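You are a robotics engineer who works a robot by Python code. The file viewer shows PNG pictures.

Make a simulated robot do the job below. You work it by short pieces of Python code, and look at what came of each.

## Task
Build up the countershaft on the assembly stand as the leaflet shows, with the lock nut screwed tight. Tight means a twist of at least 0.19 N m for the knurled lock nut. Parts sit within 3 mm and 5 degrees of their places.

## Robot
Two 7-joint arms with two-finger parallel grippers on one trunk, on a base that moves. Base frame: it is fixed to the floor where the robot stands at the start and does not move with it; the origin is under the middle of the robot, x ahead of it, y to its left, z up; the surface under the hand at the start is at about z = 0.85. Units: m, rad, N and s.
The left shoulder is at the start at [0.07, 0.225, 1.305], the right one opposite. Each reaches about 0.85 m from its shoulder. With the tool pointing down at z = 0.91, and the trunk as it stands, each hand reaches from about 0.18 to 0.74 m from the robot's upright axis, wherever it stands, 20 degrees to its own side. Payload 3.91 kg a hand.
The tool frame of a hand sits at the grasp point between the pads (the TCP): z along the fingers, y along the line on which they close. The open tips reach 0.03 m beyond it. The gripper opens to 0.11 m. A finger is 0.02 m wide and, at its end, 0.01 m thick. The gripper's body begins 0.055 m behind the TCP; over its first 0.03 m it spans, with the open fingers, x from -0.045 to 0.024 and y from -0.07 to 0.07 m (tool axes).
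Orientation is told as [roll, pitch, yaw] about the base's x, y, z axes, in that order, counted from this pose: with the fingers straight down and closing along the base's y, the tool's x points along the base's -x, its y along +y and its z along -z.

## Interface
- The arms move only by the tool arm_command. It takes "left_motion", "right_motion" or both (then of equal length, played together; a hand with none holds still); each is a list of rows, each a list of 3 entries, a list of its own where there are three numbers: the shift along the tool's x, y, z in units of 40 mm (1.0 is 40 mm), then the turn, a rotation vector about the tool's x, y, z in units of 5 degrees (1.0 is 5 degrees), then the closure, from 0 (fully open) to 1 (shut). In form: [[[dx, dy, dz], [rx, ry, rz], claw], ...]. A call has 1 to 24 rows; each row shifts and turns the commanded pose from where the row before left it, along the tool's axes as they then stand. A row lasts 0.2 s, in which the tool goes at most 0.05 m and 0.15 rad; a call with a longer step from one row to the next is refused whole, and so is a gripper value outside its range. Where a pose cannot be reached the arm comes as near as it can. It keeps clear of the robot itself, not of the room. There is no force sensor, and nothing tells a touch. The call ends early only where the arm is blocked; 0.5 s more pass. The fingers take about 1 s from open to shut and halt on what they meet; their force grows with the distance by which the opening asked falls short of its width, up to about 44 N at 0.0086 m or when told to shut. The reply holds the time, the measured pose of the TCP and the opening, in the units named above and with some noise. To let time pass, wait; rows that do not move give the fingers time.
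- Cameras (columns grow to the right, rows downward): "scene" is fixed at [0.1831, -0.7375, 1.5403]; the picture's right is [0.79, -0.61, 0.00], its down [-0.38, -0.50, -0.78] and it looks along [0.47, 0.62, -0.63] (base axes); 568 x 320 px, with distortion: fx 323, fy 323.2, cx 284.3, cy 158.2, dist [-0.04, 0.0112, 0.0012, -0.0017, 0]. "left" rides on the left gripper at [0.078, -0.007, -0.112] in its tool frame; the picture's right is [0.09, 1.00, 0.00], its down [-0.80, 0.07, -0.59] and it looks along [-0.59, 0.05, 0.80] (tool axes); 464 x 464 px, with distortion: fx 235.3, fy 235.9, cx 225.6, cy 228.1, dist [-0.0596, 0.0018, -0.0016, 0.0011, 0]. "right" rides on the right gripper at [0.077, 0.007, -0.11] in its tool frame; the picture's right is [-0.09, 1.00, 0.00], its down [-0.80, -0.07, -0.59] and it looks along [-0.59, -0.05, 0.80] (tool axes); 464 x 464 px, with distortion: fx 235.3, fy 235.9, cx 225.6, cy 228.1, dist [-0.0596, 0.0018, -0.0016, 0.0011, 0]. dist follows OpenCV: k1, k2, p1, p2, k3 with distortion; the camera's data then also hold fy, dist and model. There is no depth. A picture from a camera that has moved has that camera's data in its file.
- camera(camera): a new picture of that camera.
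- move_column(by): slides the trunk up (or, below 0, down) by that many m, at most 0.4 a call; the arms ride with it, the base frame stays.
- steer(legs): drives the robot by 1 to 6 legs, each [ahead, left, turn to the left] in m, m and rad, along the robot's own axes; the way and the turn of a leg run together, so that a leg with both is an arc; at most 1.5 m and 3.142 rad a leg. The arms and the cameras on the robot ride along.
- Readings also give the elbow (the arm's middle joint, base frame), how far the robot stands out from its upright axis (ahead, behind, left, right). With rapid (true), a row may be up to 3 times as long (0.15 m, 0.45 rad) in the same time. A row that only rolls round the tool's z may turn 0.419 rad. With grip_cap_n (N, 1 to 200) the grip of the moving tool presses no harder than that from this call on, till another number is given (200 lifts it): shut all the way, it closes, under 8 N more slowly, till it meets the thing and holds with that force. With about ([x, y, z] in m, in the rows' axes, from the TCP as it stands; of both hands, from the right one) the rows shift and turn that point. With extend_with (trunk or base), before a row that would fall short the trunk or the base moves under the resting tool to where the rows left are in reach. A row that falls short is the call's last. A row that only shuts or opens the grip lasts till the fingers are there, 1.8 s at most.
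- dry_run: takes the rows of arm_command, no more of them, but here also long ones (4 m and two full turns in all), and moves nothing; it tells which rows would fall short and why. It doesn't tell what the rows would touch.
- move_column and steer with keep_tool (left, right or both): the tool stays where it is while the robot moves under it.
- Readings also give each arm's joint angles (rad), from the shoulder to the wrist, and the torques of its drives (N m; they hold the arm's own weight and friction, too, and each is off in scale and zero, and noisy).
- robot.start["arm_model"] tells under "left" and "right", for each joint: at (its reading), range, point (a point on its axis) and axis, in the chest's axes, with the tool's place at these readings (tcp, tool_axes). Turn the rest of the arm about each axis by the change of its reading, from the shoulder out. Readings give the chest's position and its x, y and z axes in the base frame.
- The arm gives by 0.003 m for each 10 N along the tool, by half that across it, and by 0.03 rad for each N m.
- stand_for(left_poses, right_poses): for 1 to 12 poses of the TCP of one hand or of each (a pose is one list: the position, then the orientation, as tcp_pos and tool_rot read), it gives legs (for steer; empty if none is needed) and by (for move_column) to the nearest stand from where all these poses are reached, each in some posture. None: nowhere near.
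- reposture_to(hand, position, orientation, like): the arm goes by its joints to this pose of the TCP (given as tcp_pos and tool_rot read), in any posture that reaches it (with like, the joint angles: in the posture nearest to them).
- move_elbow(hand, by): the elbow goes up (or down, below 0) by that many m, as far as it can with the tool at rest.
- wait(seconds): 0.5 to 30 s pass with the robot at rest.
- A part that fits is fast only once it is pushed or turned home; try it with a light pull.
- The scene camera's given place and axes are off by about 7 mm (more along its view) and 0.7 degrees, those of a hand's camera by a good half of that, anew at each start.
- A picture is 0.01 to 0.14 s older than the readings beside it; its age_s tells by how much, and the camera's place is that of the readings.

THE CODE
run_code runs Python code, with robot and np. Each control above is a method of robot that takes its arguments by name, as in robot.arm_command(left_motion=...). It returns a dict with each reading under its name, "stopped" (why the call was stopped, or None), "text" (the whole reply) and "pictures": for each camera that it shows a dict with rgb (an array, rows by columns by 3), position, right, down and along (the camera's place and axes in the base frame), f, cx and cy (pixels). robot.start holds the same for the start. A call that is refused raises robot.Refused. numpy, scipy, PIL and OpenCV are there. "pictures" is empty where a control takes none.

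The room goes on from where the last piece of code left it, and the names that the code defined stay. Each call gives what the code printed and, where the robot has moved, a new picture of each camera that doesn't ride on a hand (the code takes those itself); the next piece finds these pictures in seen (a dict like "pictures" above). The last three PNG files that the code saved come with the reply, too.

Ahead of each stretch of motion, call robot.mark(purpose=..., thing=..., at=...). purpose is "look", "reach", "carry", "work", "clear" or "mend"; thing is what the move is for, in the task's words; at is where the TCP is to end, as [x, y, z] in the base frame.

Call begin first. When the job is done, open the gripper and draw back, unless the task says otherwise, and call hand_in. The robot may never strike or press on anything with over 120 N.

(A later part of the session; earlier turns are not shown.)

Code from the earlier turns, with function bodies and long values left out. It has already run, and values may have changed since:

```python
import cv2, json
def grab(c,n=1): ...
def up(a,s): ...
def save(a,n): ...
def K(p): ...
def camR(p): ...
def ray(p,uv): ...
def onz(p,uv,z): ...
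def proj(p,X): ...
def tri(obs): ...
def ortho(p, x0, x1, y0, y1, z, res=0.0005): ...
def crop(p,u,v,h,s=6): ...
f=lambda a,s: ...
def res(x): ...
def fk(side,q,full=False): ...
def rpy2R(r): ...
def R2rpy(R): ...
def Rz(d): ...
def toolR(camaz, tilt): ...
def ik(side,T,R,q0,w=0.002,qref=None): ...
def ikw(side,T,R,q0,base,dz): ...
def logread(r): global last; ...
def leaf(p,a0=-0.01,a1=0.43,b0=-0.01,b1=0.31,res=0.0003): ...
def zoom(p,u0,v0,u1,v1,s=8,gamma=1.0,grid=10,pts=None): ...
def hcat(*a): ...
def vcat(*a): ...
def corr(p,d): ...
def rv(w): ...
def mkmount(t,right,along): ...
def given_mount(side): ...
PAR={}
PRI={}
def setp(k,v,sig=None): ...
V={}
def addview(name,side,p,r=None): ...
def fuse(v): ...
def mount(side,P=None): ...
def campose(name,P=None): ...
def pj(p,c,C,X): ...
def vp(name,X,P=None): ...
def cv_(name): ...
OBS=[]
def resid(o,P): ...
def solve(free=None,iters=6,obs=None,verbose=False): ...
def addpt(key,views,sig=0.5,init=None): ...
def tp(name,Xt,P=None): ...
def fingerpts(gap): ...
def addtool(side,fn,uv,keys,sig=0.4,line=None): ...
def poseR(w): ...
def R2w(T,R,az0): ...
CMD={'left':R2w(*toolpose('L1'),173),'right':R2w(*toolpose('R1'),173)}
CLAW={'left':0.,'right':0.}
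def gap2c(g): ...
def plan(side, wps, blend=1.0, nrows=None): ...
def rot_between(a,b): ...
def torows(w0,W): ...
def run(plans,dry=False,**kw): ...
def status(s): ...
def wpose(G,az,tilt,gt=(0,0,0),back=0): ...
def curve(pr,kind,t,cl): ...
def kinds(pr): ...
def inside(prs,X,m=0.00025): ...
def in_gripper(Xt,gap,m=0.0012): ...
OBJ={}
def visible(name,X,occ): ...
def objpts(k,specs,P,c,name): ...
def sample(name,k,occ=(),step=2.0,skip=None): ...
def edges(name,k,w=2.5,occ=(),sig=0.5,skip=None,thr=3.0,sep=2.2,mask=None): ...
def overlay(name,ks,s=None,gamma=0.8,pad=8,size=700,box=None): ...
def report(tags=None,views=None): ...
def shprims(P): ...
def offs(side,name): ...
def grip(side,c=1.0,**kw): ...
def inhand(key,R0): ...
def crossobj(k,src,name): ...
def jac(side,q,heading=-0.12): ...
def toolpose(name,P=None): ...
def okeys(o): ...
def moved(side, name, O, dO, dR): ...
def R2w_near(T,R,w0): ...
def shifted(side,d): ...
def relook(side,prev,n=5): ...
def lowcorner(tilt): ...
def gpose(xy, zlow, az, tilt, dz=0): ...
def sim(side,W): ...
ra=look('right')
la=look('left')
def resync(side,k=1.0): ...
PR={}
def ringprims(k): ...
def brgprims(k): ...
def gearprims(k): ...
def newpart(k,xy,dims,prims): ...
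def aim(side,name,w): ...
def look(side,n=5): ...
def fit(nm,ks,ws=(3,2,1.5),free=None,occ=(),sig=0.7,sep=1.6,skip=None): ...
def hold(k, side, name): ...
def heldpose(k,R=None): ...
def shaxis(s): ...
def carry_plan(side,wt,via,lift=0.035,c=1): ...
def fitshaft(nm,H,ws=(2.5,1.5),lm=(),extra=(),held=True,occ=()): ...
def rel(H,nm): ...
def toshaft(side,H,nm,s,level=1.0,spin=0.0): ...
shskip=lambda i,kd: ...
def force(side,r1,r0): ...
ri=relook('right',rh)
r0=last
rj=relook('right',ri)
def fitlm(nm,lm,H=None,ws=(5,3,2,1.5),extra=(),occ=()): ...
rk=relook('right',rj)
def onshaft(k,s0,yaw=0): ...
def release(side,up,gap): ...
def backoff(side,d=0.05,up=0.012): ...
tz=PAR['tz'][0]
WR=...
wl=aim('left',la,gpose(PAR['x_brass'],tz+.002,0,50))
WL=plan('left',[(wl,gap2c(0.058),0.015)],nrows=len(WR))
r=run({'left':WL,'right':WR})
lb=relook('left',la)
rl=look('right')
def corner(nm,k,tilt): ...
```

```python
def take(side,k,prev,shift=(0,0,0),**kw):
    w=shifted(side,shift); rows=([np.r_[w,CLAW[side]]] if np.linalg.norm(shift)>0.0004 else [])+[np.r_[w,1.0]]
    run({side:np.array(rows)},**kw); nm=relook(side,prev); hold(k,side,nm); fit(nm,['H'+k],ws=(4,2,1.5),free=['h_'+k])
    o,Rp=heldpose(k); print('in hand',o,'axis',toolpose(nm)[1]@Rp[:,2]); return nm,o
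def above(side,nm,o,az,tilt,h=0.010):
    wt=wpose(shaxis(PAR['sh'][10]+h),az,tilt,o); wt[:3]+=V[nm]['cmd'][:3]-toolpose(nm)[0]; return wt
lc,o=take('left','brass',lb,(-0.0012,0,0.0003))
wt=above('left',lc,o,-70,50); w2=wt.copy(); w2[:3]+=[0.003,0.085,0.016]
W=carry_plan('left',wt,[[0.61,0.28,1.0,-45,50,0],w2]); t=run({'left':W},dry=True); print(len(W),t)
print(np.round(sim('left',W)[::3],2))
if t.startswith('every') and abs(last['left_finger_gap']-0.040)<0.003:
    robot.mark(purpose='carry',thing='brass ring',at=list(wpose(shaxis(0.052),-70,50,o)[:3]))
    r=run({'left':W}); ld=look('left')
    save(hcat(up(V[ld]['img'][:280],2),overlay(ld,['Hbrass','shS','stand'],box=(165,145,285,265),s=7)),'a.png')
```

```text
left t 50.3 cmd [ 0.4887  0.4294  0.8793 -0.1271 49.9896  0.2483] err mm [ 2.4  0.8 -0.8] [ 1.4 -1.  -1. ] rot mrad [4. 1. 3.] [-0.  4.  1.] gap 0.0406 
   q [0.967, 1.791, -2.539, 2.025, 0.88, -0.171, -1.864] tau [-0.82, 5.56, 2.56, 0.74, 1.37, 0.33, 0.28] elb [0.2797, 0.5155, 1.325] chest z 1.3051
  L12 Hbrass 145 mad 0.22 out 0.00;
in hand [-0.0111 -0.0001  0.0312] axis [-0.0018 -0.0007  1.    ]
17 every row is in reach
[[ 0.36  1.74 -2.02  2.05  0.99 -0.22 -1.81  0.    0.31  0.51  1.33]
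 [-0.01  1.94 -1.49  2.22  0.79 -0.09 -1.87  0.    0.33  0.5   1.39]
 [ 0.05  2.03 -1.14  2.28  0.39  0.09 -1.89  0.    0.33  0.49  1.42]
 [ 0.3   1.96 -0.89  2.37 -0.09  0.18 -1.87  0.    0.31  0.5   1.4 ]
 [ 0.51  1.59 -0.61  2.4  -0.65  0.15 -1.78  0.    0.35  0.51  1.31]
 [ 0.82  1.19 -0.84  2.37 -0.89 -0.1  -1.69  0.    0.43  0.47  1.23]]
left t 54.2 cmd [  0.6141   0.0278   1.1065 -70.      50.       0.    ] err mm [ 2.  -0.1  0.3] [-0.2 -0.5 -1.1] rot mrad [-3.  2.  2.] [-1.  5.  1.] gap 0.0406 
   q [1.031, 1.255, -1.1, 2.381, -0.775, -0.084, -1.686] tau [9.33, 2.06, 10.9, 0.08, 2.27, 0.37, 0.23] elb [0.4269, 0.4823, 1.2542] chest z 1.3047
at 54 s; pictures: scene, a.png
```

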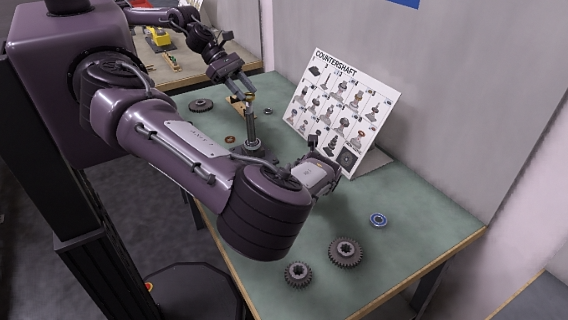

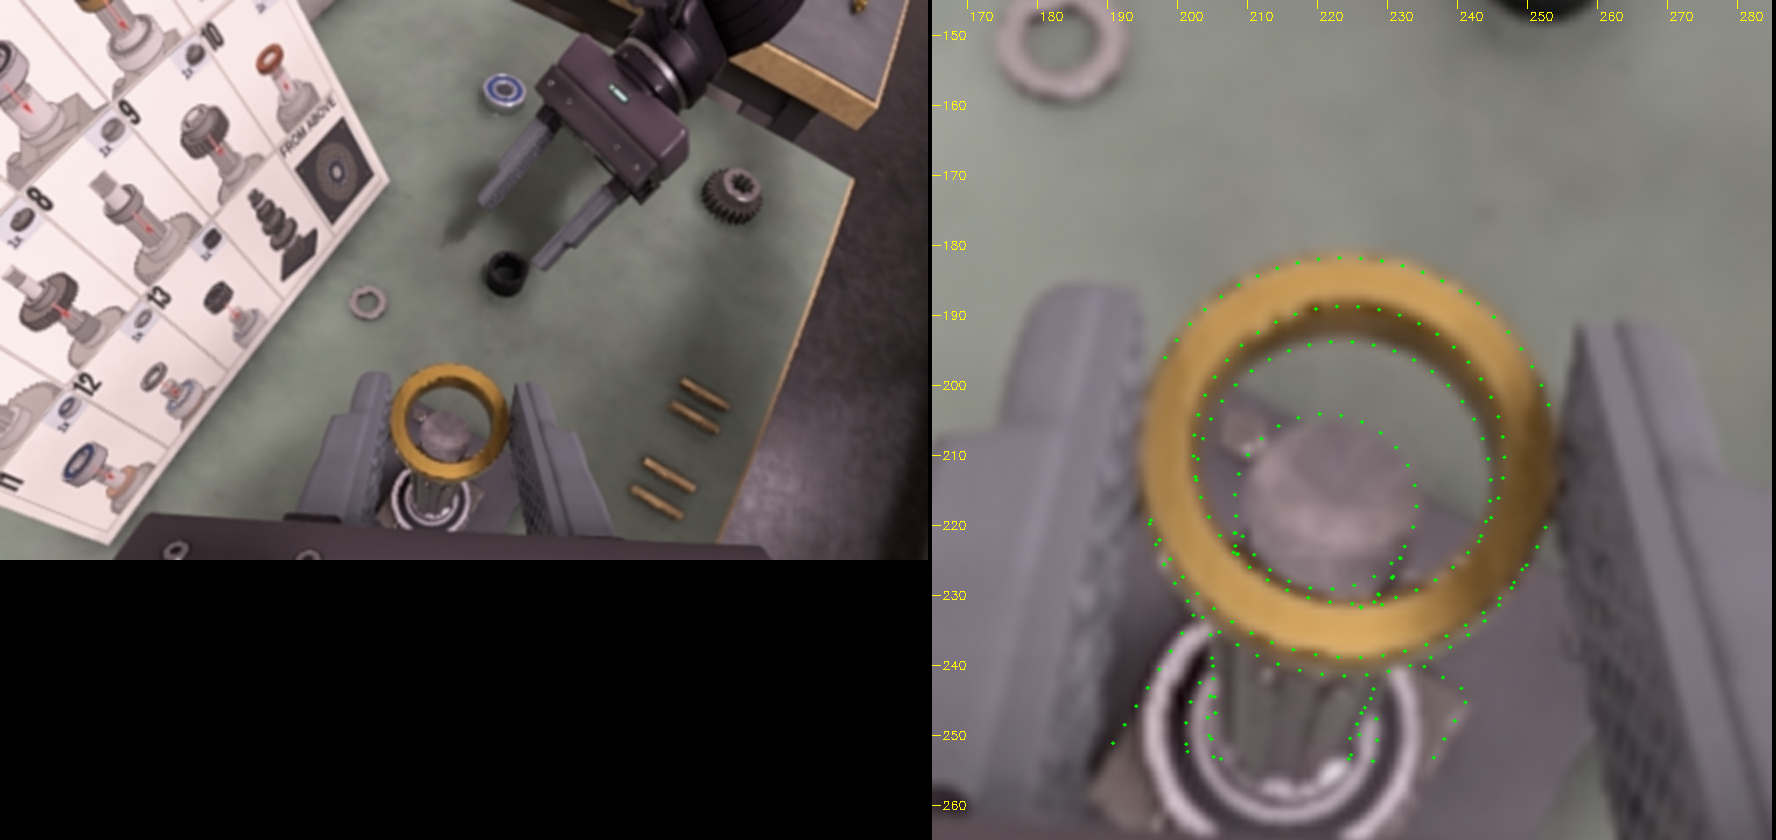

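```python
STACK=['Sbrg1']
def fitat(nm,H,lm=(),ws=(3,2,1.5),hfree=False,stack=None):
    stack=STACK if stack is None else stack
    occ=([H] if H else [])+['shS','stand']+STACK
    PRI['shS']=(PAR['shS']*np.array([.5,.5,.5,.7,.7,1]),np.array([.0004,.0004,.0005,.008,.008,.02]))
    for w_ in ws:
        if H: edges(nm,H,w_,occ=occ,sig=0.7,sep=1.6)
        edges(nm,'shS',w_,occ=occ,sig=0.6,sep=1.6,skip=shskip); edges(nm,'stand',w_,occ=occ,sig=0.8,sep=1.6)
        for k in list(lm)+list(stack): edges(nm,k,w_,occ=occ,sig=0.8,sep=1.6)
        solve(free=['v_'+nm,'shS']+(['h_'+H[1:]] if hfree else []),iters=3,obs=[o for o in OBS if o['view']==nm or (hfree and o['tag']==H)])
    report(views=[nm])
    if H: return rel(H,nm)
def seat_view(nm,H,box=None,s=6):
    return overlay(nm,([H] if H else [])+['shS','stand']+STACK,box=box or ((160,135,290,265) if V[nm]['side']=='left' else (155,130,285,260)),s=s)
LM=['washer','black','g3','brg2']
fitat(ld,'Hbrass',LM)
wa=toshaft('left','Hbrass',ld,PAR['sh'][10]); wb=toshaft('left','Hbrass',ld,PAR['sh'][6]+0.004); wb[0]-=0.001
r=run({'left':plan('left',[(wa,1,0.012),(wb,1,0.014)])})
le_=relook('left',ld); fitat(le_,'Hbrass',LM,ws=(4,2.5,1.5))
save(hcat(seat_view(ld,'Hbrass'),seat_view(le_,'Hbrass')),'a.png')
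save(hcat(zoom(V[rl]['p'],240,95,290,140,12,0.9),zoom(V[le_]['p'],150,110,210,165,10,0.9)),'b.png')
```

```text
L13 Hbrass 166 mad 0.37 out 0.02;  L13 shS 36 mad 0.33 out 0.08;  L13 stand 22 mad 0.54 out 0.14;  L13 washer 16 mad 0.84 out 0.38;  L13 black 61 mad 0.23 out 0.00;  L13 g3 34 mad 0.19 out 0.00;  L13 brg2 39 mad 0.30 out 0.03;  L13 Sbrg1 50 mad 0.21 out 0.04;
Hbrass L13 height on shaft 217.3 off mm [-0.52 -0.04] axis [0.007 0.008] shaft axis [-0.005  0.002]
left t 55.5 cmd [  0.6135   0.0276   1.0606 -70.8714  49.8898   1.1423] err mm [1.9 1.3 0.3] [ 1.1  1.9 -0.5] rot mrad [-2. -1.  0.] [0. 1. 1.] gap 0.0406 
   q [0.92, 1.248, -1.171, 2.34, -0.656, -0.159, -1.845] tau [9.03, 1.83, 10.58, 1.2, 2.19, 0.33, 0.26] elb [0.4236, 0.4799, 1.2407] chest z 1.3047
  L14 Hbrass 116 mad 0.28 out 0.03;  L14 shS 103 mad 0.20 out 0.05;  L14 stand 17 mad 0.22 out 0.00;  L14 washer 16 mad 0.84 out 0.25;  L14 black 66 mad 0.21 out 0.03;  L14 g3 38 mad 0.27 out 0.00;  L14 brg2 44 mad 0.38 out 0.07;  L14 Sbrg1 72 mad 0.33 out 0.01;
Hbrass L14 height on shaft 171.7 off mm [-1.37  0.82] axis [-0.008  0.001] shaft axis [-0.003  0.002]
at 55 s; pictures: scene, a.png, b.png
```

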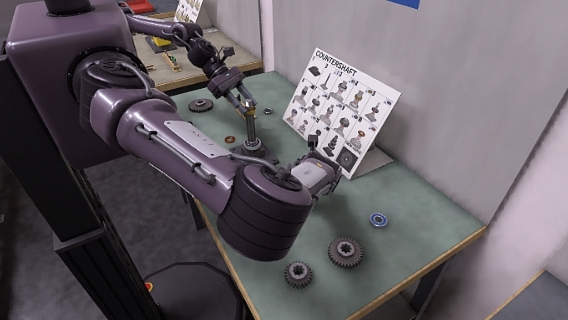

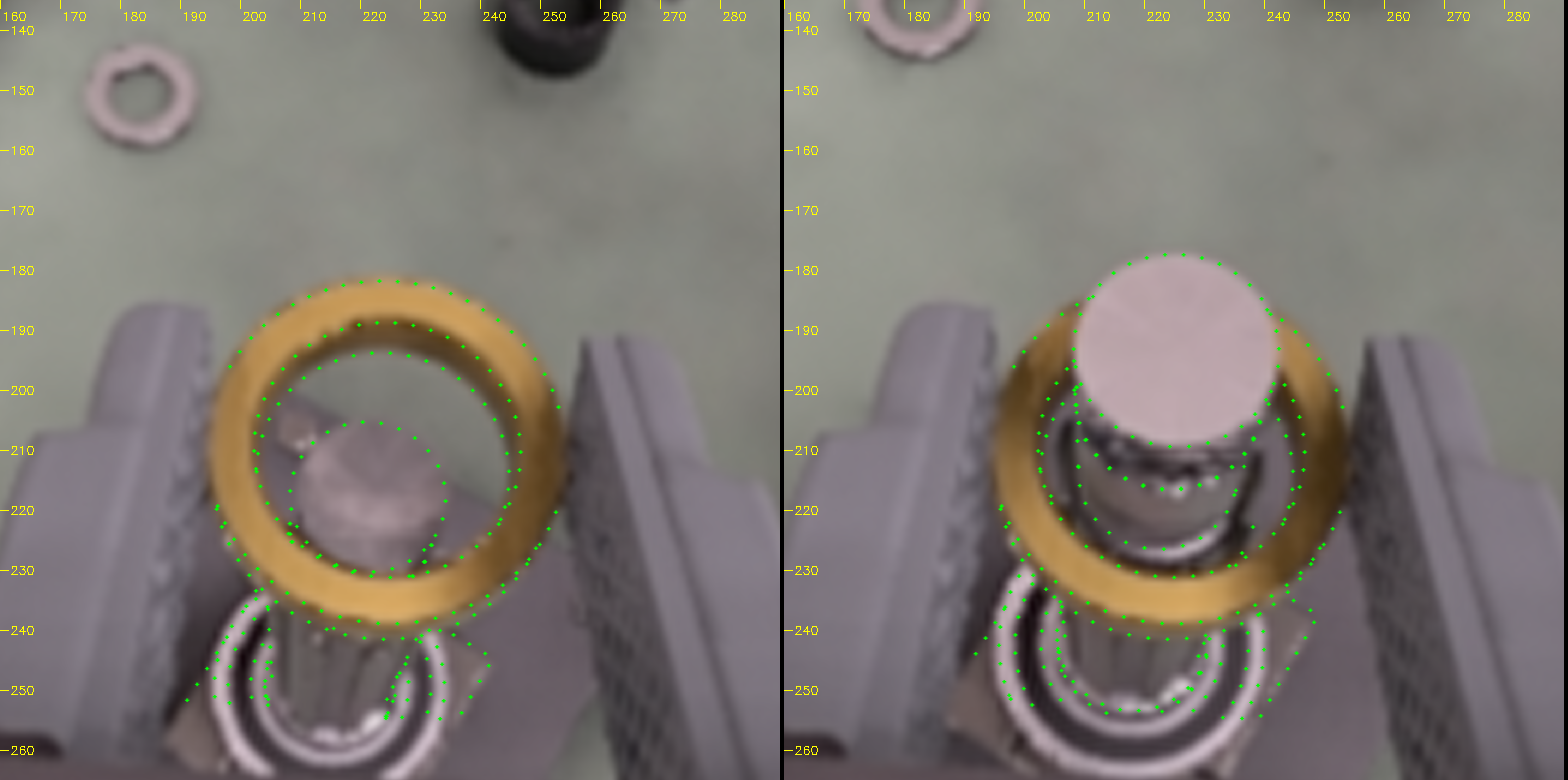

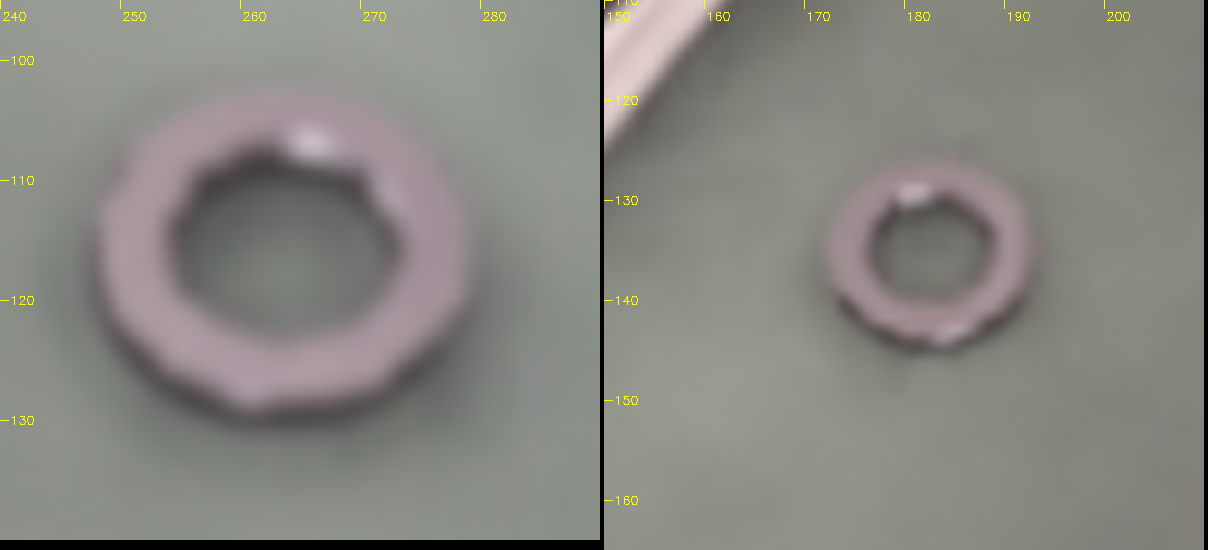

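```python
wa=toshaft('left','Hbrass',le_,0.168,level=0.5); wm=toshaft('left','Hbrass',le_,0.150,level=0.5); wb=toshaft('left','Hbrass',le_,0.0645,level=0.5)
r0=last
r=run({'left':plan('left',[(wa,1,0.004),(wm,1,0.008),(wb,1,0.016)],blend=0.4)}); force('left',r,r0)
lf=relook('left',le_); fitat(lf,'Hbrass',LM,ws=(5,3,2,1.5))
# the bearing's height on the shaft, from the waiting right camera
rm=relook('right',rl)
for w_ in (3,2,1.5):
    for k in ['black','washer','Sbrg1','stand']: edges(rl,k,w_,occ=['shS','Sbrg1','stand'],sig=0.7,sep=1.6)
    sd=solve(free=['v_'+rl,'s_brg1','x_washer','d_washer'],iters=3)
print(PAR['s_brg1'],sd['s_brg1'],PAR['d_washer']); report(views=[rl])
save(hcat(seat_view(lf,'Hbrass',box=(160,10,310,265),s=4),overlay(rl,['shS','stand','Sbrg1'],box=(30,0,150,120),s=8)),'a.png')
```

```text
left t 58.1 cmd [  0.6153   0.0266   0.9533 -70.7013  49.8764   0.9194] err mm [2.4 1.9 1.2] [ 1.5  1.7 -0.2] rot mrad [ 1.  1. -4.] [1. 1. 1.] gap 0.0406 
   q [0.71, 1.152, -1.306, 2.138, -0.407, -0.187, -2.162] tau [9.81, 3.26, 10.65, 3.35, 1.72, 0.62, 0.31] elb [0.4235, 0.4685, 1.2031] chest z 1.3047
force on hand (N) [ 6.  -6.9 -8. ]
  L15 Hbrass 87 mad 0.34 out 0.05;  L15 shS 155 mad 0.26 out 0.03;  L15 stand 13 mad 0.21 out 0.00;  L15 washer 51 mad 0.60 out 0.16;  L15 black 42 mad 0.77 out 0.24;  L15 g3 46 mad 0.41 out 0.00;  L15 Sbrg1 92 mad 0.29 out 0.03;
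Hbrass L15 height on shaft 64.5 off mm [0.78 0.15] axis [ 0.    -0.001] shaft axis [0.001 0.002]
[0.0404 0.0001 0.0001] [0.0001 0.0001 0.0001] [0.0152 0.0094 0.0029]
  R15 black 111 mad 0.28 out 0.01;  R15 washer 52 mad 0.67 out 0.21;  R15 Sbrg1 181 mad 0.34 out 0.02;  R15 stand 98 mad 0.33 out 0.01;
at 58 s; pictures: scene, a.png
```

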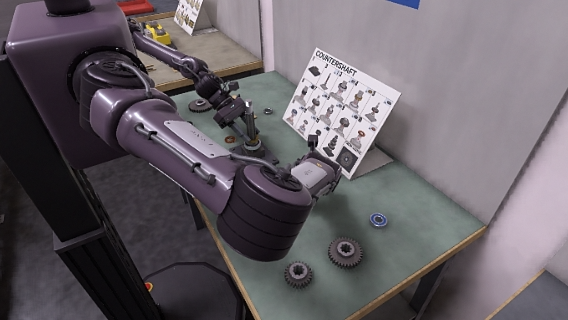

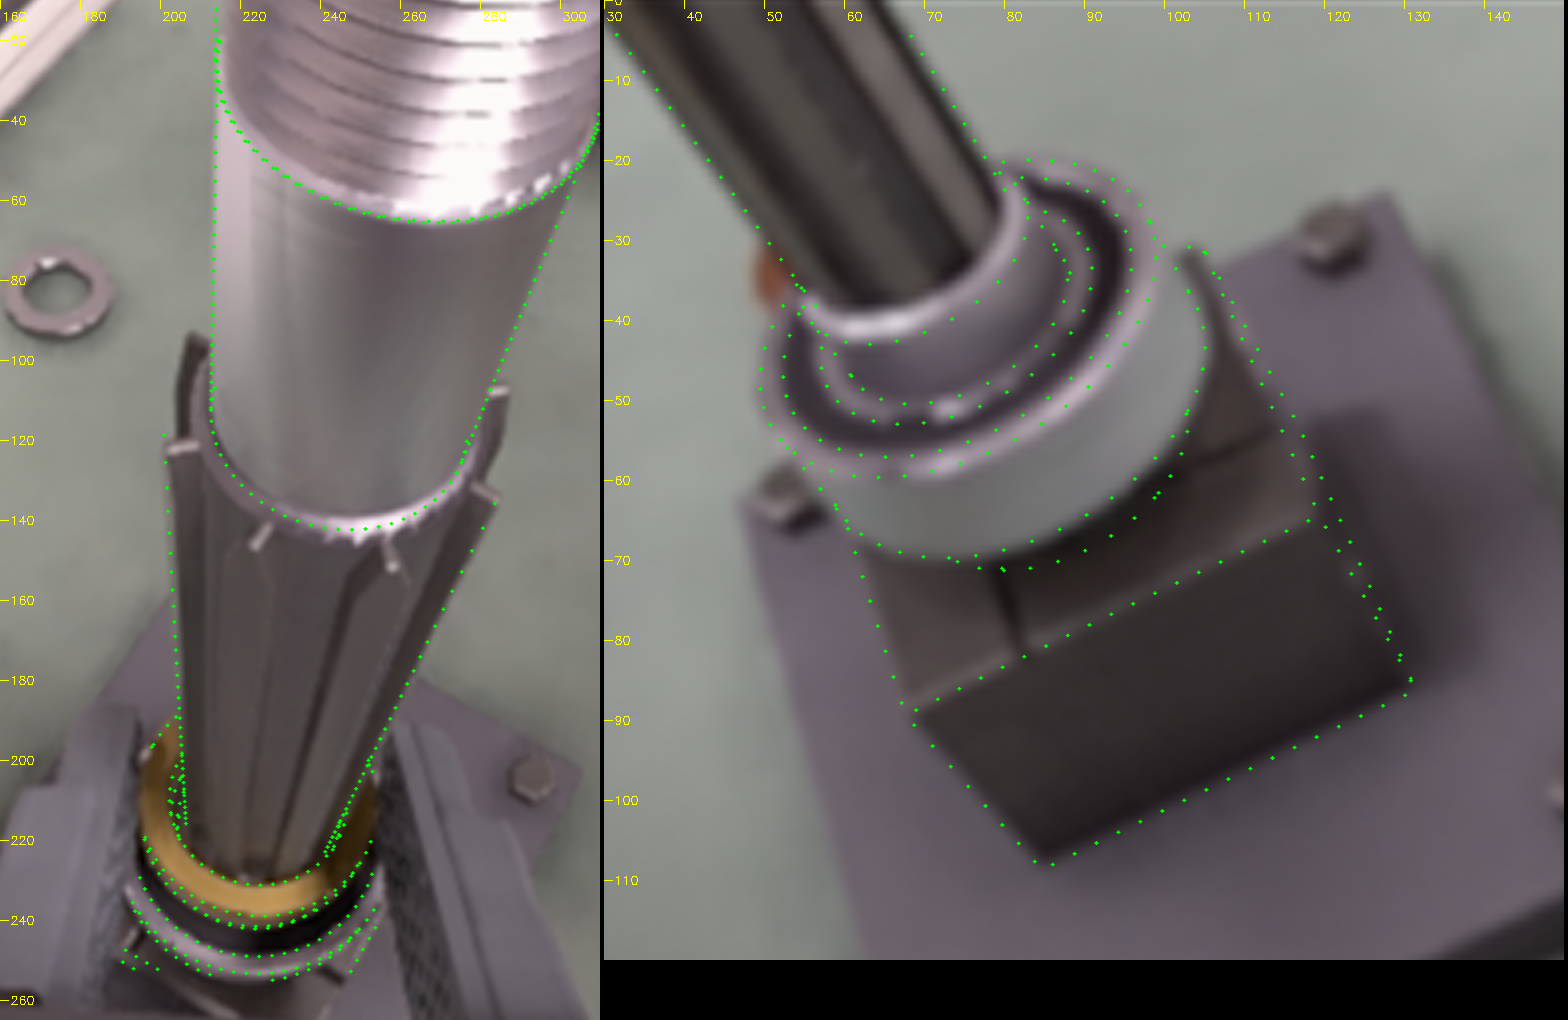

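```python
wa=toshaft('left','Hbrass',lf,0.062,level=0); wb=toshaft('left','Hbrass',lf,0.0495,level=0)
r0=last
r=run({'left':plan('left',[(wa,1,0.003),(wb,1,0.005)],blend=0.3)}); force('left',r,r0)
lg=relook('left',lf); fitat(lg,'Hbrass',LM,ws=(5,3,2,1.5))
rn=relook('right',rl)
save(hcat(seat_view(lg,'Hbrass',box=(160,100,310,265),s=5),zoom(V[rn]['p'],10,0,150,120,7,0.7)),'a.png')
```

```text
left t 59.4 cmd [  0.6145   0.0264   0.9384 -70.7013  49.8764   0.9194] err mm [1.3 2.1 4.9] [1.6 2.7 3.8] rot mrad [-7. -1.  1.] [-6.  2.  1.] gap 0.0406 
   q [0.693, 1.138, -1.316, 2.11, -0.382, -0.175, -2.187] tau [6.99, 2.35, 7.01, 0.54, 0.34, -0.11, 0.18] elb [0.4218, 0.4649, 1.1961] chest z 1.3042
force on hand (N) [-3.   5.9 13.3]
  L16 Hbrass 80 mad 0.34 out 0.10;  L16 shS 158 mad 0.20 out 0.04;  L16 stand 20 mad 0.19 out 0.00;  L16 washer 51 mad 0.64 out 0.25;  L16 g3 38 mad 0.40 out 0.00;  L16 Sbrg1 93 mad 0.16 out 0.03;
Hbrass L16 height on shaft 53.5 off mm [-0.09 -0.07] axis [0.001 0.008] shaft axis [-0. -0.]
at 60 s; pictures: scene, a.png
```

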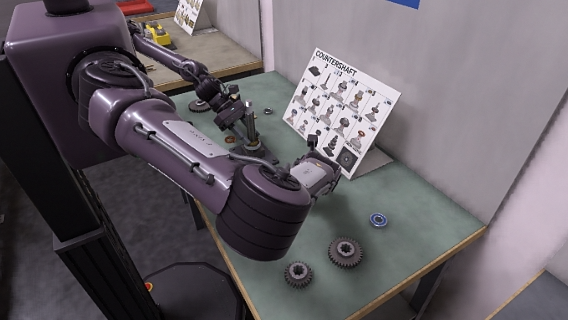

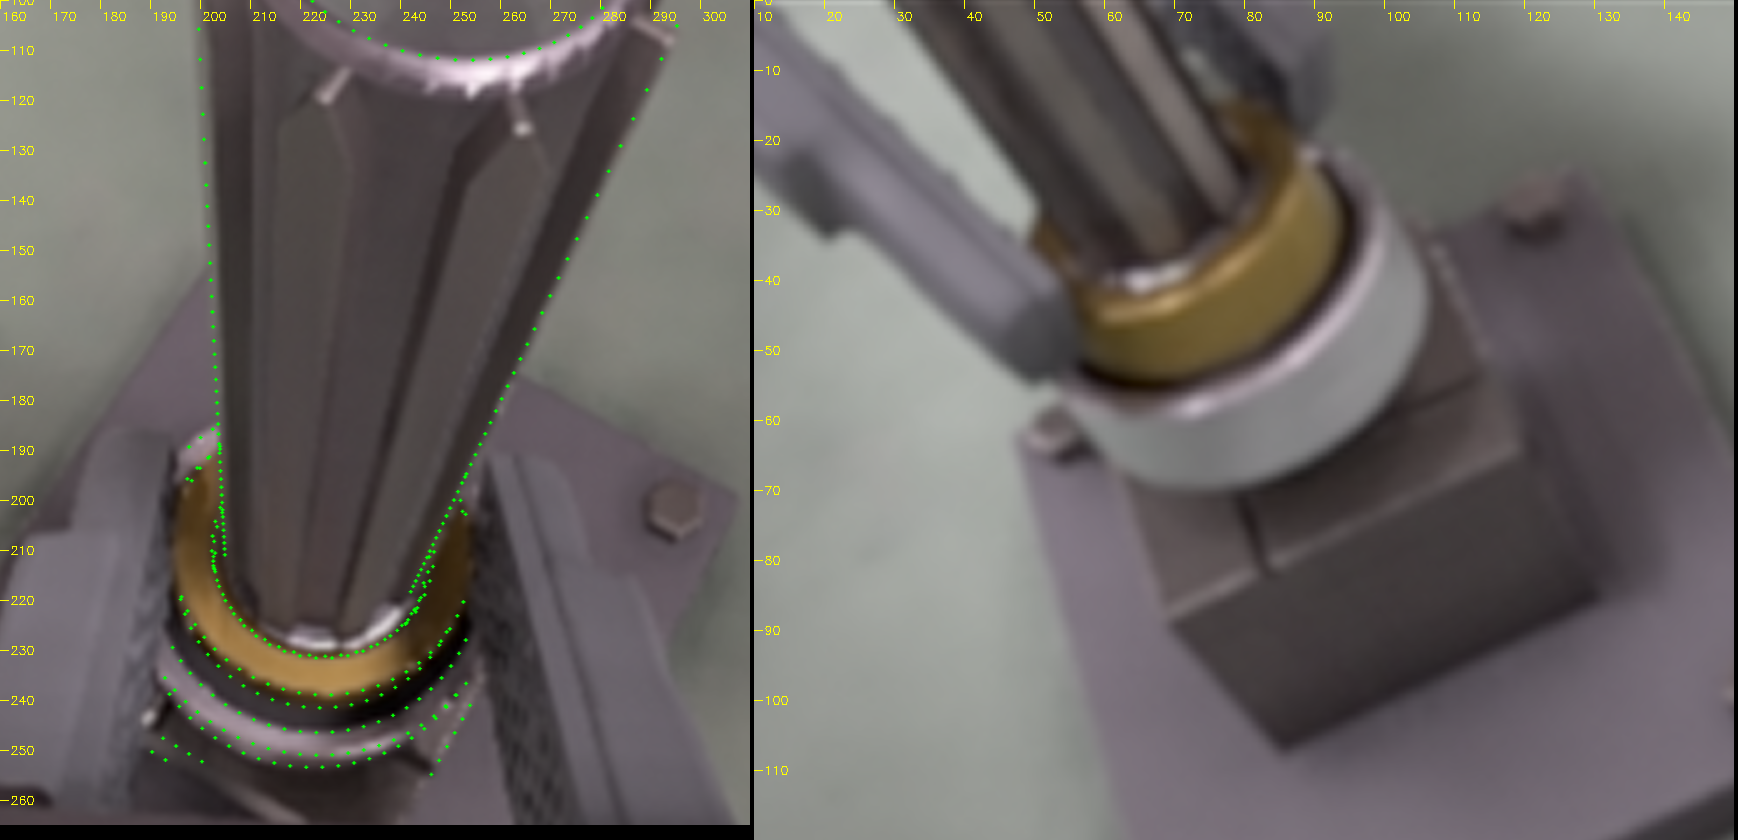

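```python
onshaft('brass',0.0534); PAR['s_brg1'][0]=0.0404
def polar(nm,O,R,z,r,n=192):
    a=np.arange(n)/n*2*np.pi; X=O+np.c_[r*np.cos(a),r*np.sin(a),np.full(n,z)]@R.T; uv=vp(nm,X).astype(np.float32)
    return a,cv2.remap(V[nm]['img'].mean(2),uv[None,:,0],uv[None,:,1],cv2.INTER_CUBIC)[0],X
def groove(nm,k,obj=None,rs=(.0122,.0128,.0134)):
    obj=obj or k; O,R=OBJ[obj]['pose'](PAR,nm); z=PAR['d_'+k][2]; c=0;ok=None
    for r_ in rs:
        a,v,X=polar(nm,O,R,z,r_); vis=visible(nm,X,[]); v=np.log(v+10); A=np.c_[np.ones(len(a)),np.cos(a),np.sin(a),np.cos(2*a),np.sin(2*a),np.cos(8*a),np.sin(8*a)]
        co=np.linalg.lstsq(A[vis],v[vis],rcond=None)[0]; c+=-(co[5]+1j*co[6])
    ph=np.angle(c)/8; d=R@np.array([np.cos(ph),np.sin(ph),0]); return (np.degrees(np.arctan2(d[1],d[0]))+22.5)%45-22.5,abs(c)/len(rs)
for k,vs in dict(g1=['L0','L2',la,lb],g2=['R0','R1',ra],g3=['R0',ra,'R1']).items(): print(k,[(v,np.round(groove(v,k),2)) for v in vs])
def teethpts(nm,dphi=0,r=.0137):
    O,R=OBJ['shS']['pose'](PAR,0); a=np.radians(np.arange(8)*45+dphi); return vp(nm,O+np.c_[r*np.cos(a),r*np.sin(a),np.full(8,PAR['sh'][6]-.001)]@R.T)
def rect(nm,O,R,z,h=.024,res=.00008):
    g=np.arange(-h,h,res); X,Y=np.meshgrid(-g,-g,indexing='ij'); P_=O+np.c_[X.ravel(),Y.ravel(),np.full(X.size,z)]@R.T
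    uv=vp(nm,P_).reshape(X.shape+(2,)).astype(np.float32); return np.clip(cv2.remap(V[nm]['img'],uv[...,0],uv[...,1],cv2.INTER_CUBIC),0,255).astype(np.uint8)
O,R=OBJ['shS']['pose'](PAR,0)
im=rect(lg,O,R,PAR['sh'][6]-.001,.018,.00006).copy()
for a in np.radians(np.arange(8)*45): cv2.line(im,(300,300),(int(300-290*np.sin(a)),int(300-290*np.cos(a))),(0,255,0),1)
save(hcat(im,rect('L2',*OBJ['g1']['pose'](PAR,0),PAR['d_g1'][2]),rect(ra,*OBJ['g2']['pose'](PAR,0),PAR['d_g2'][2])),'a.png'); print(np.degrees(PAR['st'][2]),PAR['shS'])
```

```text
g1 [('L0', array([8.87, 0.22])), ('L2', array([9.22, 0.65])), ('L10', array([8.63, 0.31])), ('L11', array([8.02, 0.33]))]
g2 [('R0', array([-1.33,  0.08])), ('R1', array([-1.21,  0.2 ])), ('R4', array([-1.27,  0.49]))]
code49:9: RuntimeWarning: invalid value encountered in log
  a,v,X=polar(nm,O,R,z,r_); vis=visible(nm,X,[]); v=np.log(v+10); A=np.c_[np.ones(len(a)),np.cos(a),np.sin(a),np.cos(2*a),np.sin(2*a),np.cos(8*a),np.sin(8*a)]
g3 [('R0', array([15.31,  0.17])), ('R4', array([13.3 ,  0.51])), ('R1', array([13.79,  0.26]))]
-7.483298646889699 [ 0.0001  0.0001 -0.0001  0.0003 -0.      0.    ]
at 60 s; pictures: a.png
```

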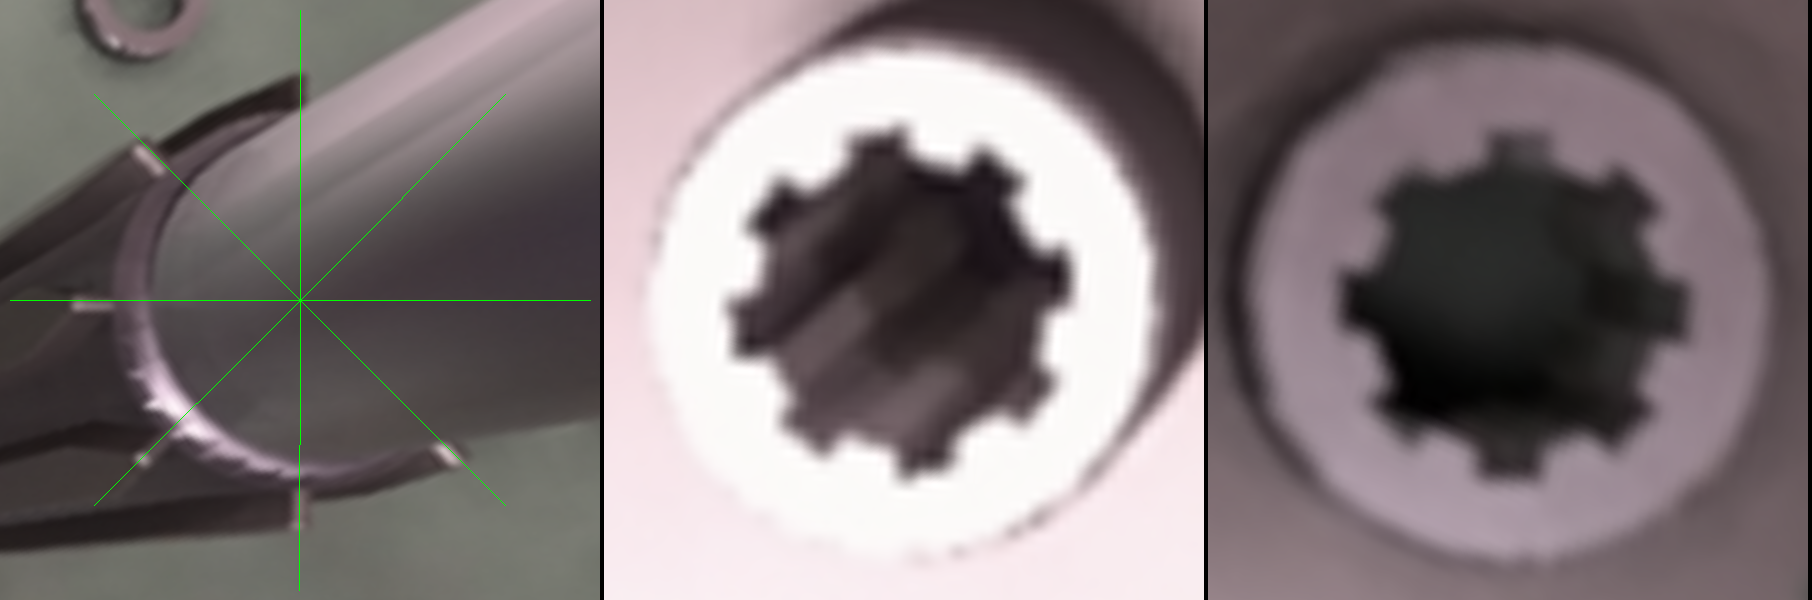

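```python
STACK.append('Sbrass')
robot.mark(purpose='clear',thing='brass ring',at=list(backoff('left')[:3]))
release('left',0.0035,0.058)
zg=tz+PAR['d_g1'][3]+0.0025
wpre=gpose(PAR['x_g1'],zg,-9,50,0.035); wm=(backoff('left',0.06,0.02)+wpre)/2; wm[2]+=0.02
W=plan('left',[(backoff('left',0.06,0.02),None,0.025),(wm,None,0.04),(wpre,gap2c(0.064),0.04)],blend=[1,3]); t=run({'left':W},dry=True); print(len(W),t)
robot.mark(purpose='reach',thing='big gear',at=list(gpose(PAR['x_g1'],zg,-9,50)[:3]))
r=run({'left':W}); lh=look('left'); fit(lh,['g1','steel'],ws=(5,3,1.5)); print(groove(lh,'g1'))
save(hcat(up(V[lh]['img'][:280],2),overlay(lh,['g1'],size=600)),'a.png')
```

```text
left t 60.6 cmd [  0.6145   0.0264   0.9419 -70.7013  49.8764   0.9194] err mm [3.2 0.8 0.5] [ 1.8 -0.1  0. ] rot mrad [4. 1. 1.] [ 5.  4. -0.] gap 0.0576 
   q [0.698, 1.134, -1.316, 2.112, -0.396, -0.187, -2.182] tau [9.02, 3.11, 10.17, 3.36, 1.63, 0.52, 0.29] elb [0.4242, 0.4646, 1.1953] chest z 1.3032
13 every row is in reach
left t 63.7 cmd [ 0.6212  0.4438  0.9269 -9.     50.      0.    ] err mm [1.5 5.1 0.9] [ 0.6  4.  -0.3] rot mrad [-2.  1. -5.] [-2.  2. -4.] gap 0.0634 
   q [0.515, 1.833, -1.653, 1.943, 0.44, -0.061, -1.663] tau [3.17, 10.07, 7.48, -0.59, 2.15, 0.2, 0.24] elb [0.3, 0.509, 1.3553] chest z 1.3071
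  L17 g1 79 mad 0.22 out 0.11;  L17 steel 87 mad 0.14 out 0.02;
(np.float64(8.74064585098354), np.float64(0.5787415282276669))
at 64 s; pictures: scene, a.png
```

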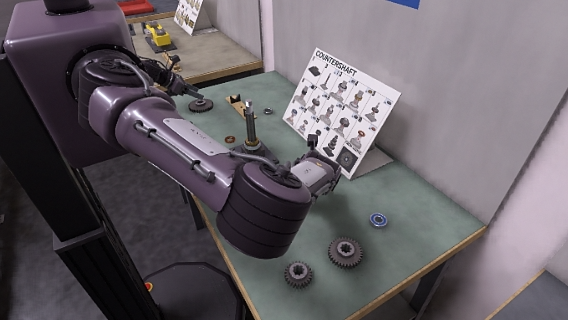

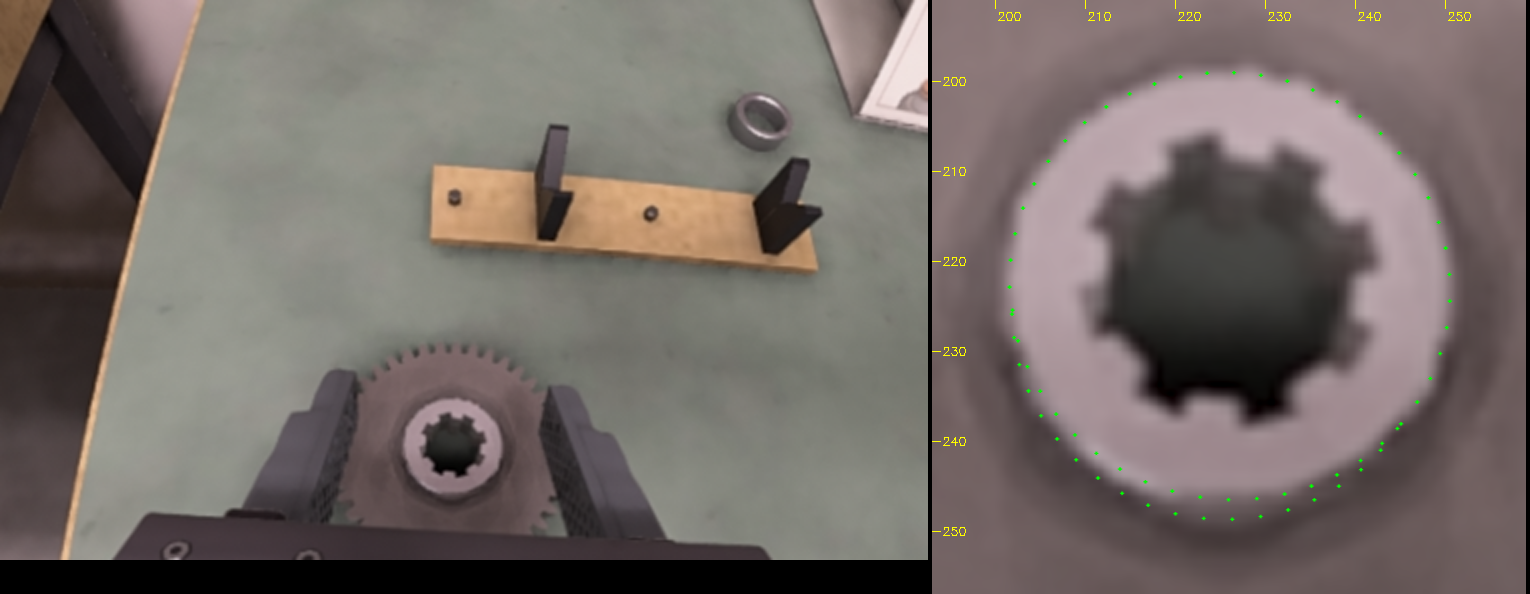

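```python
def descend(side,k,prev,zlow,az,tilt,gap,lm=(),speed=0.015):
    w=aim(side,prev,gpose(PAR['x_'+k],zlow,az,tilt))
    run({side:plan(side,[(w,gap2c(gap),speed)])}); nm=relook(side,prev); fit(nm,[k]+list(lm),ws=(5,3,1.5))
    d=corner(nm,k,tilt); d[2]-=zlow-PAR['tz'][0]; return nm,d
li,d=descend('left','g1',lh,zg,-9,50,0.058,['steel'])
if np.abs(d).max()<0.004:
    lj,o=take('left','g1',li,-d*0.9); print(groove(lj,'g1','Hg1'))
    save(overlay(lj,['Hg1'],box=(160,135,290,265),s=6),'a.png')
```

```text
left t 65.7 cmd [ 0.6211  0.4401  0.8909 -8.8368 49.9897  0.1317] err mm [1.9 1.7 1.3] [ 0.8  2.2 -0.8] rot mrad [-5.  5.  1.] [-6.  5.  1.] gap 0.0584 
   q [0.49, 1.717, -1.682, 1.861, 0.494, -0.094, -1.672] tau [3.31, 10.16, 7.13, -0.35, 2.16, 0.22, 0.27] elb [0.3188, 0.5153, 1.3288] chest z 1.3071
  L18 g1 95 mad 0.20 out 0.11;  L18 steel 94 mad 0.23 out 0.02;
corner mm [-0.1 -2.6 16.2]
left t 67.0 cmd [ 0.6212  0.4425  0.8895 -8.8368 49.9897  0.1317] err mm [1.2 1.8 1.7] [0.4 1.4 0.8] rot mrad [ 0. -1.  0.] [-0.  2. -0.] gap 0.0414 
   q [0.489, 1.716, -1.682, 1.854, 0.497, -0.093, -1.674] tau [3.47, 9.34, 6.32, -0.41, 1.48, 0.42, 0.32] elb [0.3203, 0.5151, 1.3275] chest z 1.3071
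  L19 Hg1 72 mad 0.18 out 0.06;
in hand [-0.0223  0.0001  0.0397] axis [ 0.0046 -0.0069  1.    ]
(np.float64(8.78626821945884), np.float64(0.5655936388117704))
at 67 s; pictures: scene, a.png
```

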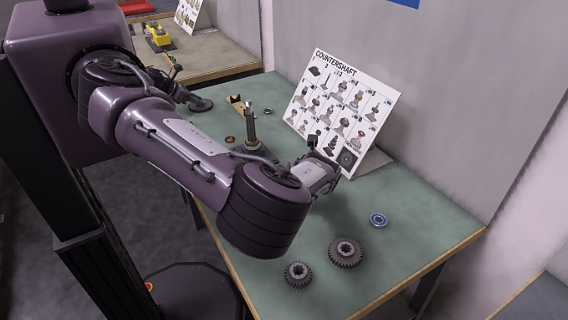

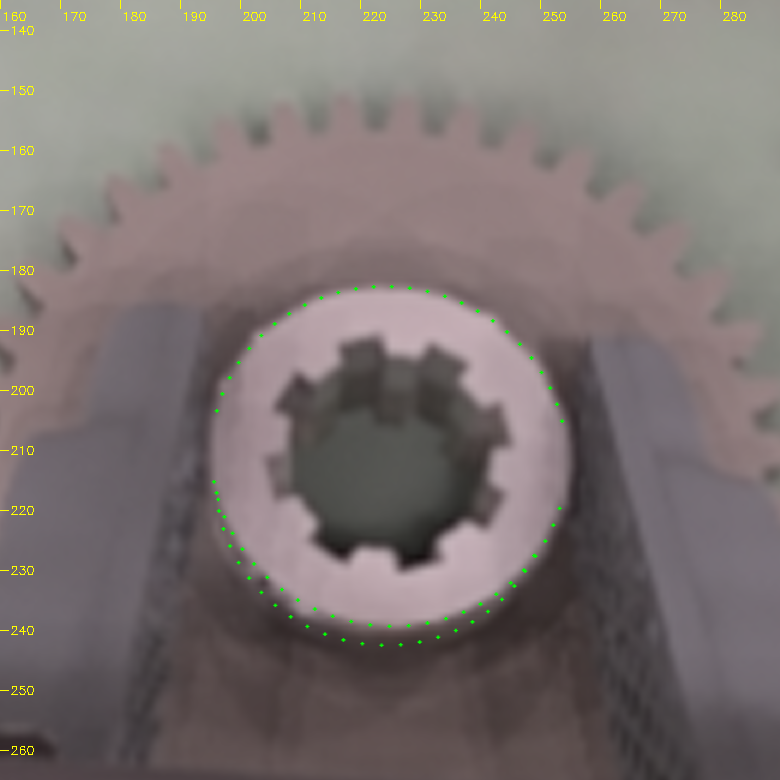

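```python
def gearprims(k): return lambda P:[('cyl',P['d_'+k][0],P['d_'+k][3],P['d_'+k][2],.0116,['cot','cob','s']),('cyl',P['d_'+k][1],0,P['d_'+k][3],.0116,[])]
for k,rr in dict(g1=.049,g2=.039,g3=.029).items():
    PAR['d_'+k][1]=rr; PRI['d_'+k][0][1]=rr; PR[k]=gearprims(k); OBJ[k]['prims']=PR[k]
OBJ['Hg1']['prims']=PR['g1']
TEETH=-7.2
azp=CMD['left'][3]+(TEETH-8.8)-45; print(azp)
wt=above('left',lj,o,azp,50,0.007); w2=wt.copy(); w2[:3]+=[0.003,0.11,0.02]
W=carry_plan('left',wt,[[0.645,0.30,1.02,-45,50,0],w2],lift=0.045); t=run({'left':W},dry=True); print(len(W),t)
print(np.array([(x[:3]+poseR(x)@o)-shaxis(PAR['sh'][10]) for x in W])[-8:])
if t.startswith('every'):
    robot.mark(purpose='carry',thing='big gear',at=list(wpose(shaxis(0.063),azp,50,o)[:3]))
    r=run({'left':W}); lk=look('left'); fitat(lk,'Hg1',LM,hfree=True); print(groove(lk,'g1','Hg1'))
    save(hcat(up(V[lk]['img'][:280],2),seat_view(lk,'Hg1',box=(185,175,265,255),s=10)),'a.png')
```

```text
-69.83677232883389
17 every row is in reach
[[ 0.0153  0.1739 -0.0213]
 [ 0.01    0.1421 -0.0022]
 [ 0.0058  0.1103  0.0115]
 [ 0.0029  0.0791  0.0187]
 [ 0.0016  0.0496  0.0191]
 [ 0.0008  0.0209  0.017 ]
 [ 0.0002 -0.0008  0.0106]
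 [ 0.0002 -0.001   0.0034]]
left t 70.9 cmd [  0.6175   0.0263   1.1148 -69.8368  50.       0.    ] err mm [ 3.1 -1.5  2. ] [ 0.4 -2.4  0.8] rot mrad [-2.  1.  2.] [0. 1. 3.] gap 0.0414 
   q [0.794, 1.162, -0.791, 2.37, -0.923, -0.117, -1.688] tau [12.38, 1.89, 14.48, 0.69, 4.45, 0.47, 0.24] elb [0.4329, 0.4718, 1.2241] chest z 1.3055
  L20 Hg1 84 mad 0.20 out 0.02;  L20 shS 12 mad 0.19 out 0.00;  L20 washer 10 mad 0.87 out 0.40;  L20 black 54 mad 0.09 out 0.04;  L20 g3 34 mad 0.19 out 0.00;  L20 brg2 37 mad 0.39 out 0.03;
Hg1 L20 height on shaft 213.8 off mm [ 1.81 -2.63] axis [ 0.005 -0.024] shaft axis [0.001 0.003]
(np.float64(-7.20863939091565), np.float64(0.6027386892773924))
at 71 s; pictures: scene, a.png
```

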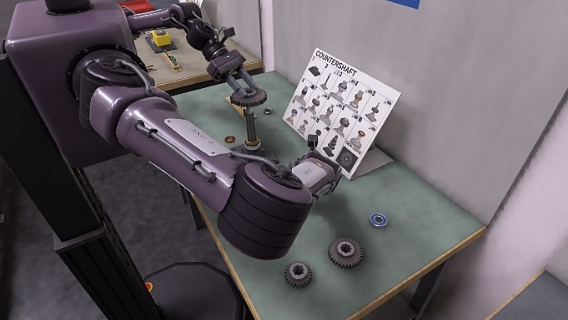

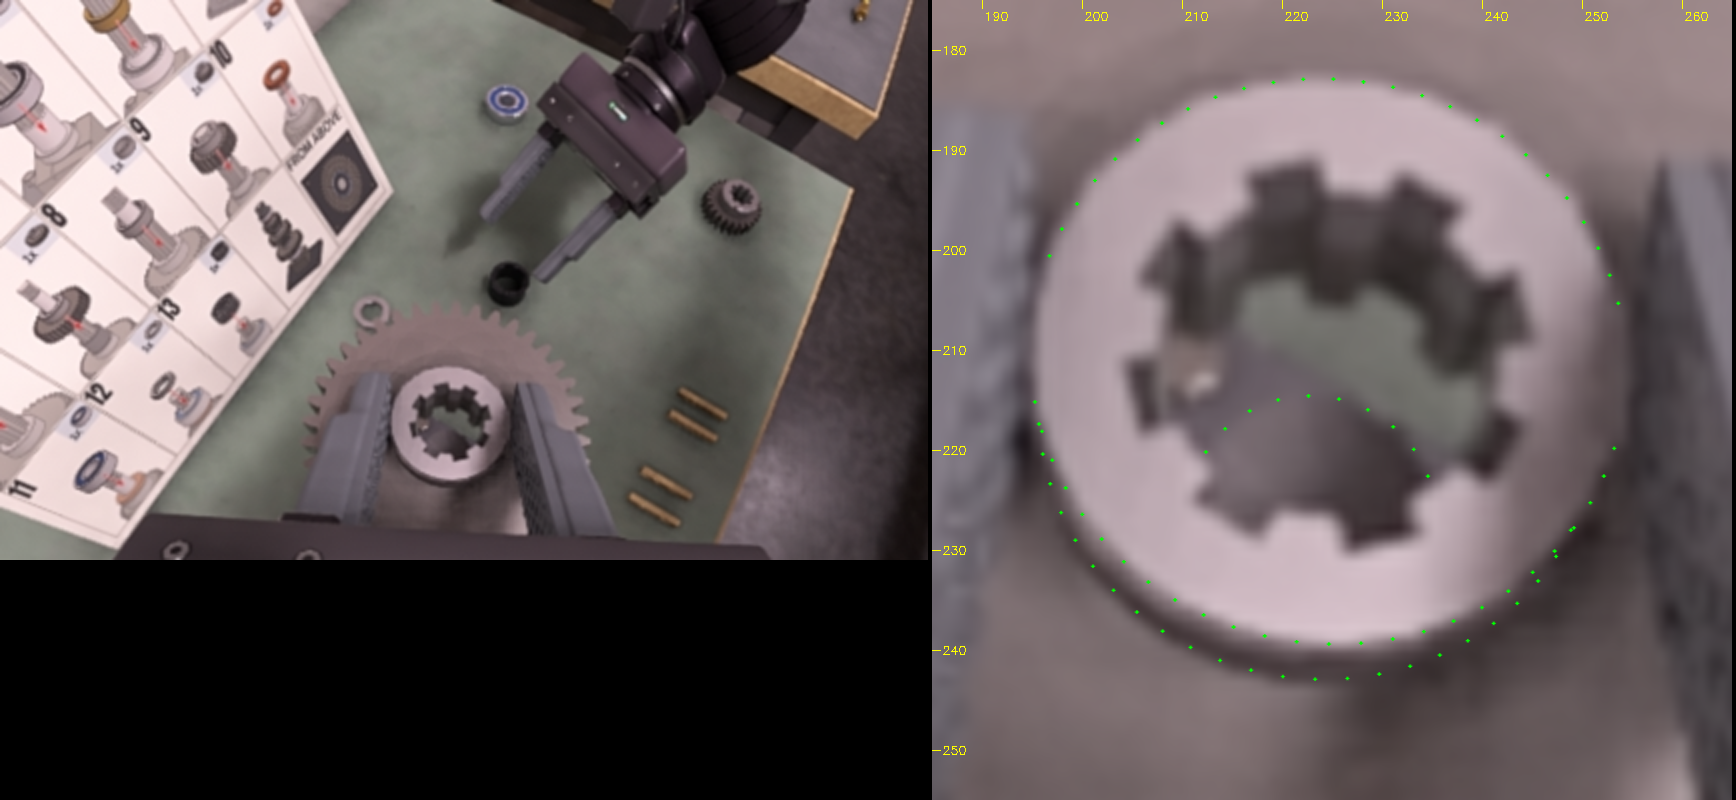

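```python
def stretch(p,u0,v0,u1,v1,s,lo,hi,pts=None):
    q=dict(p); q['rgb']=(p['rgb']-lo)/(hi-lo)*255; return zoom(q,u0,v0,u1,v1,s,1.0,pts=pts)
lk2=dict(grab('left',20))
print(PAR['h_g1'],PRI['h_g1'][0])
S_=sample(lk,'shS',['Hg1'])
save(vcat(hcat(zoom(V[lj]['p'],145,145,305,265,5,0.8),zoom(lk2,145,145,305,265,5,0.8)),hcat(stretch(lk2,200,195,250,235,14,50,130),stretch(lk2,200,195,250,235,14,50,130,np.vstack([x[3] for x in S_])))),'a.png')
```

```text
[-0.0222 -0.0001  0.0386  0.0001 -0.0271  0.0117] [-0.0215  0.      0.0404  0.      0.      0.    ]
at 71 s; pictures: a.png
```

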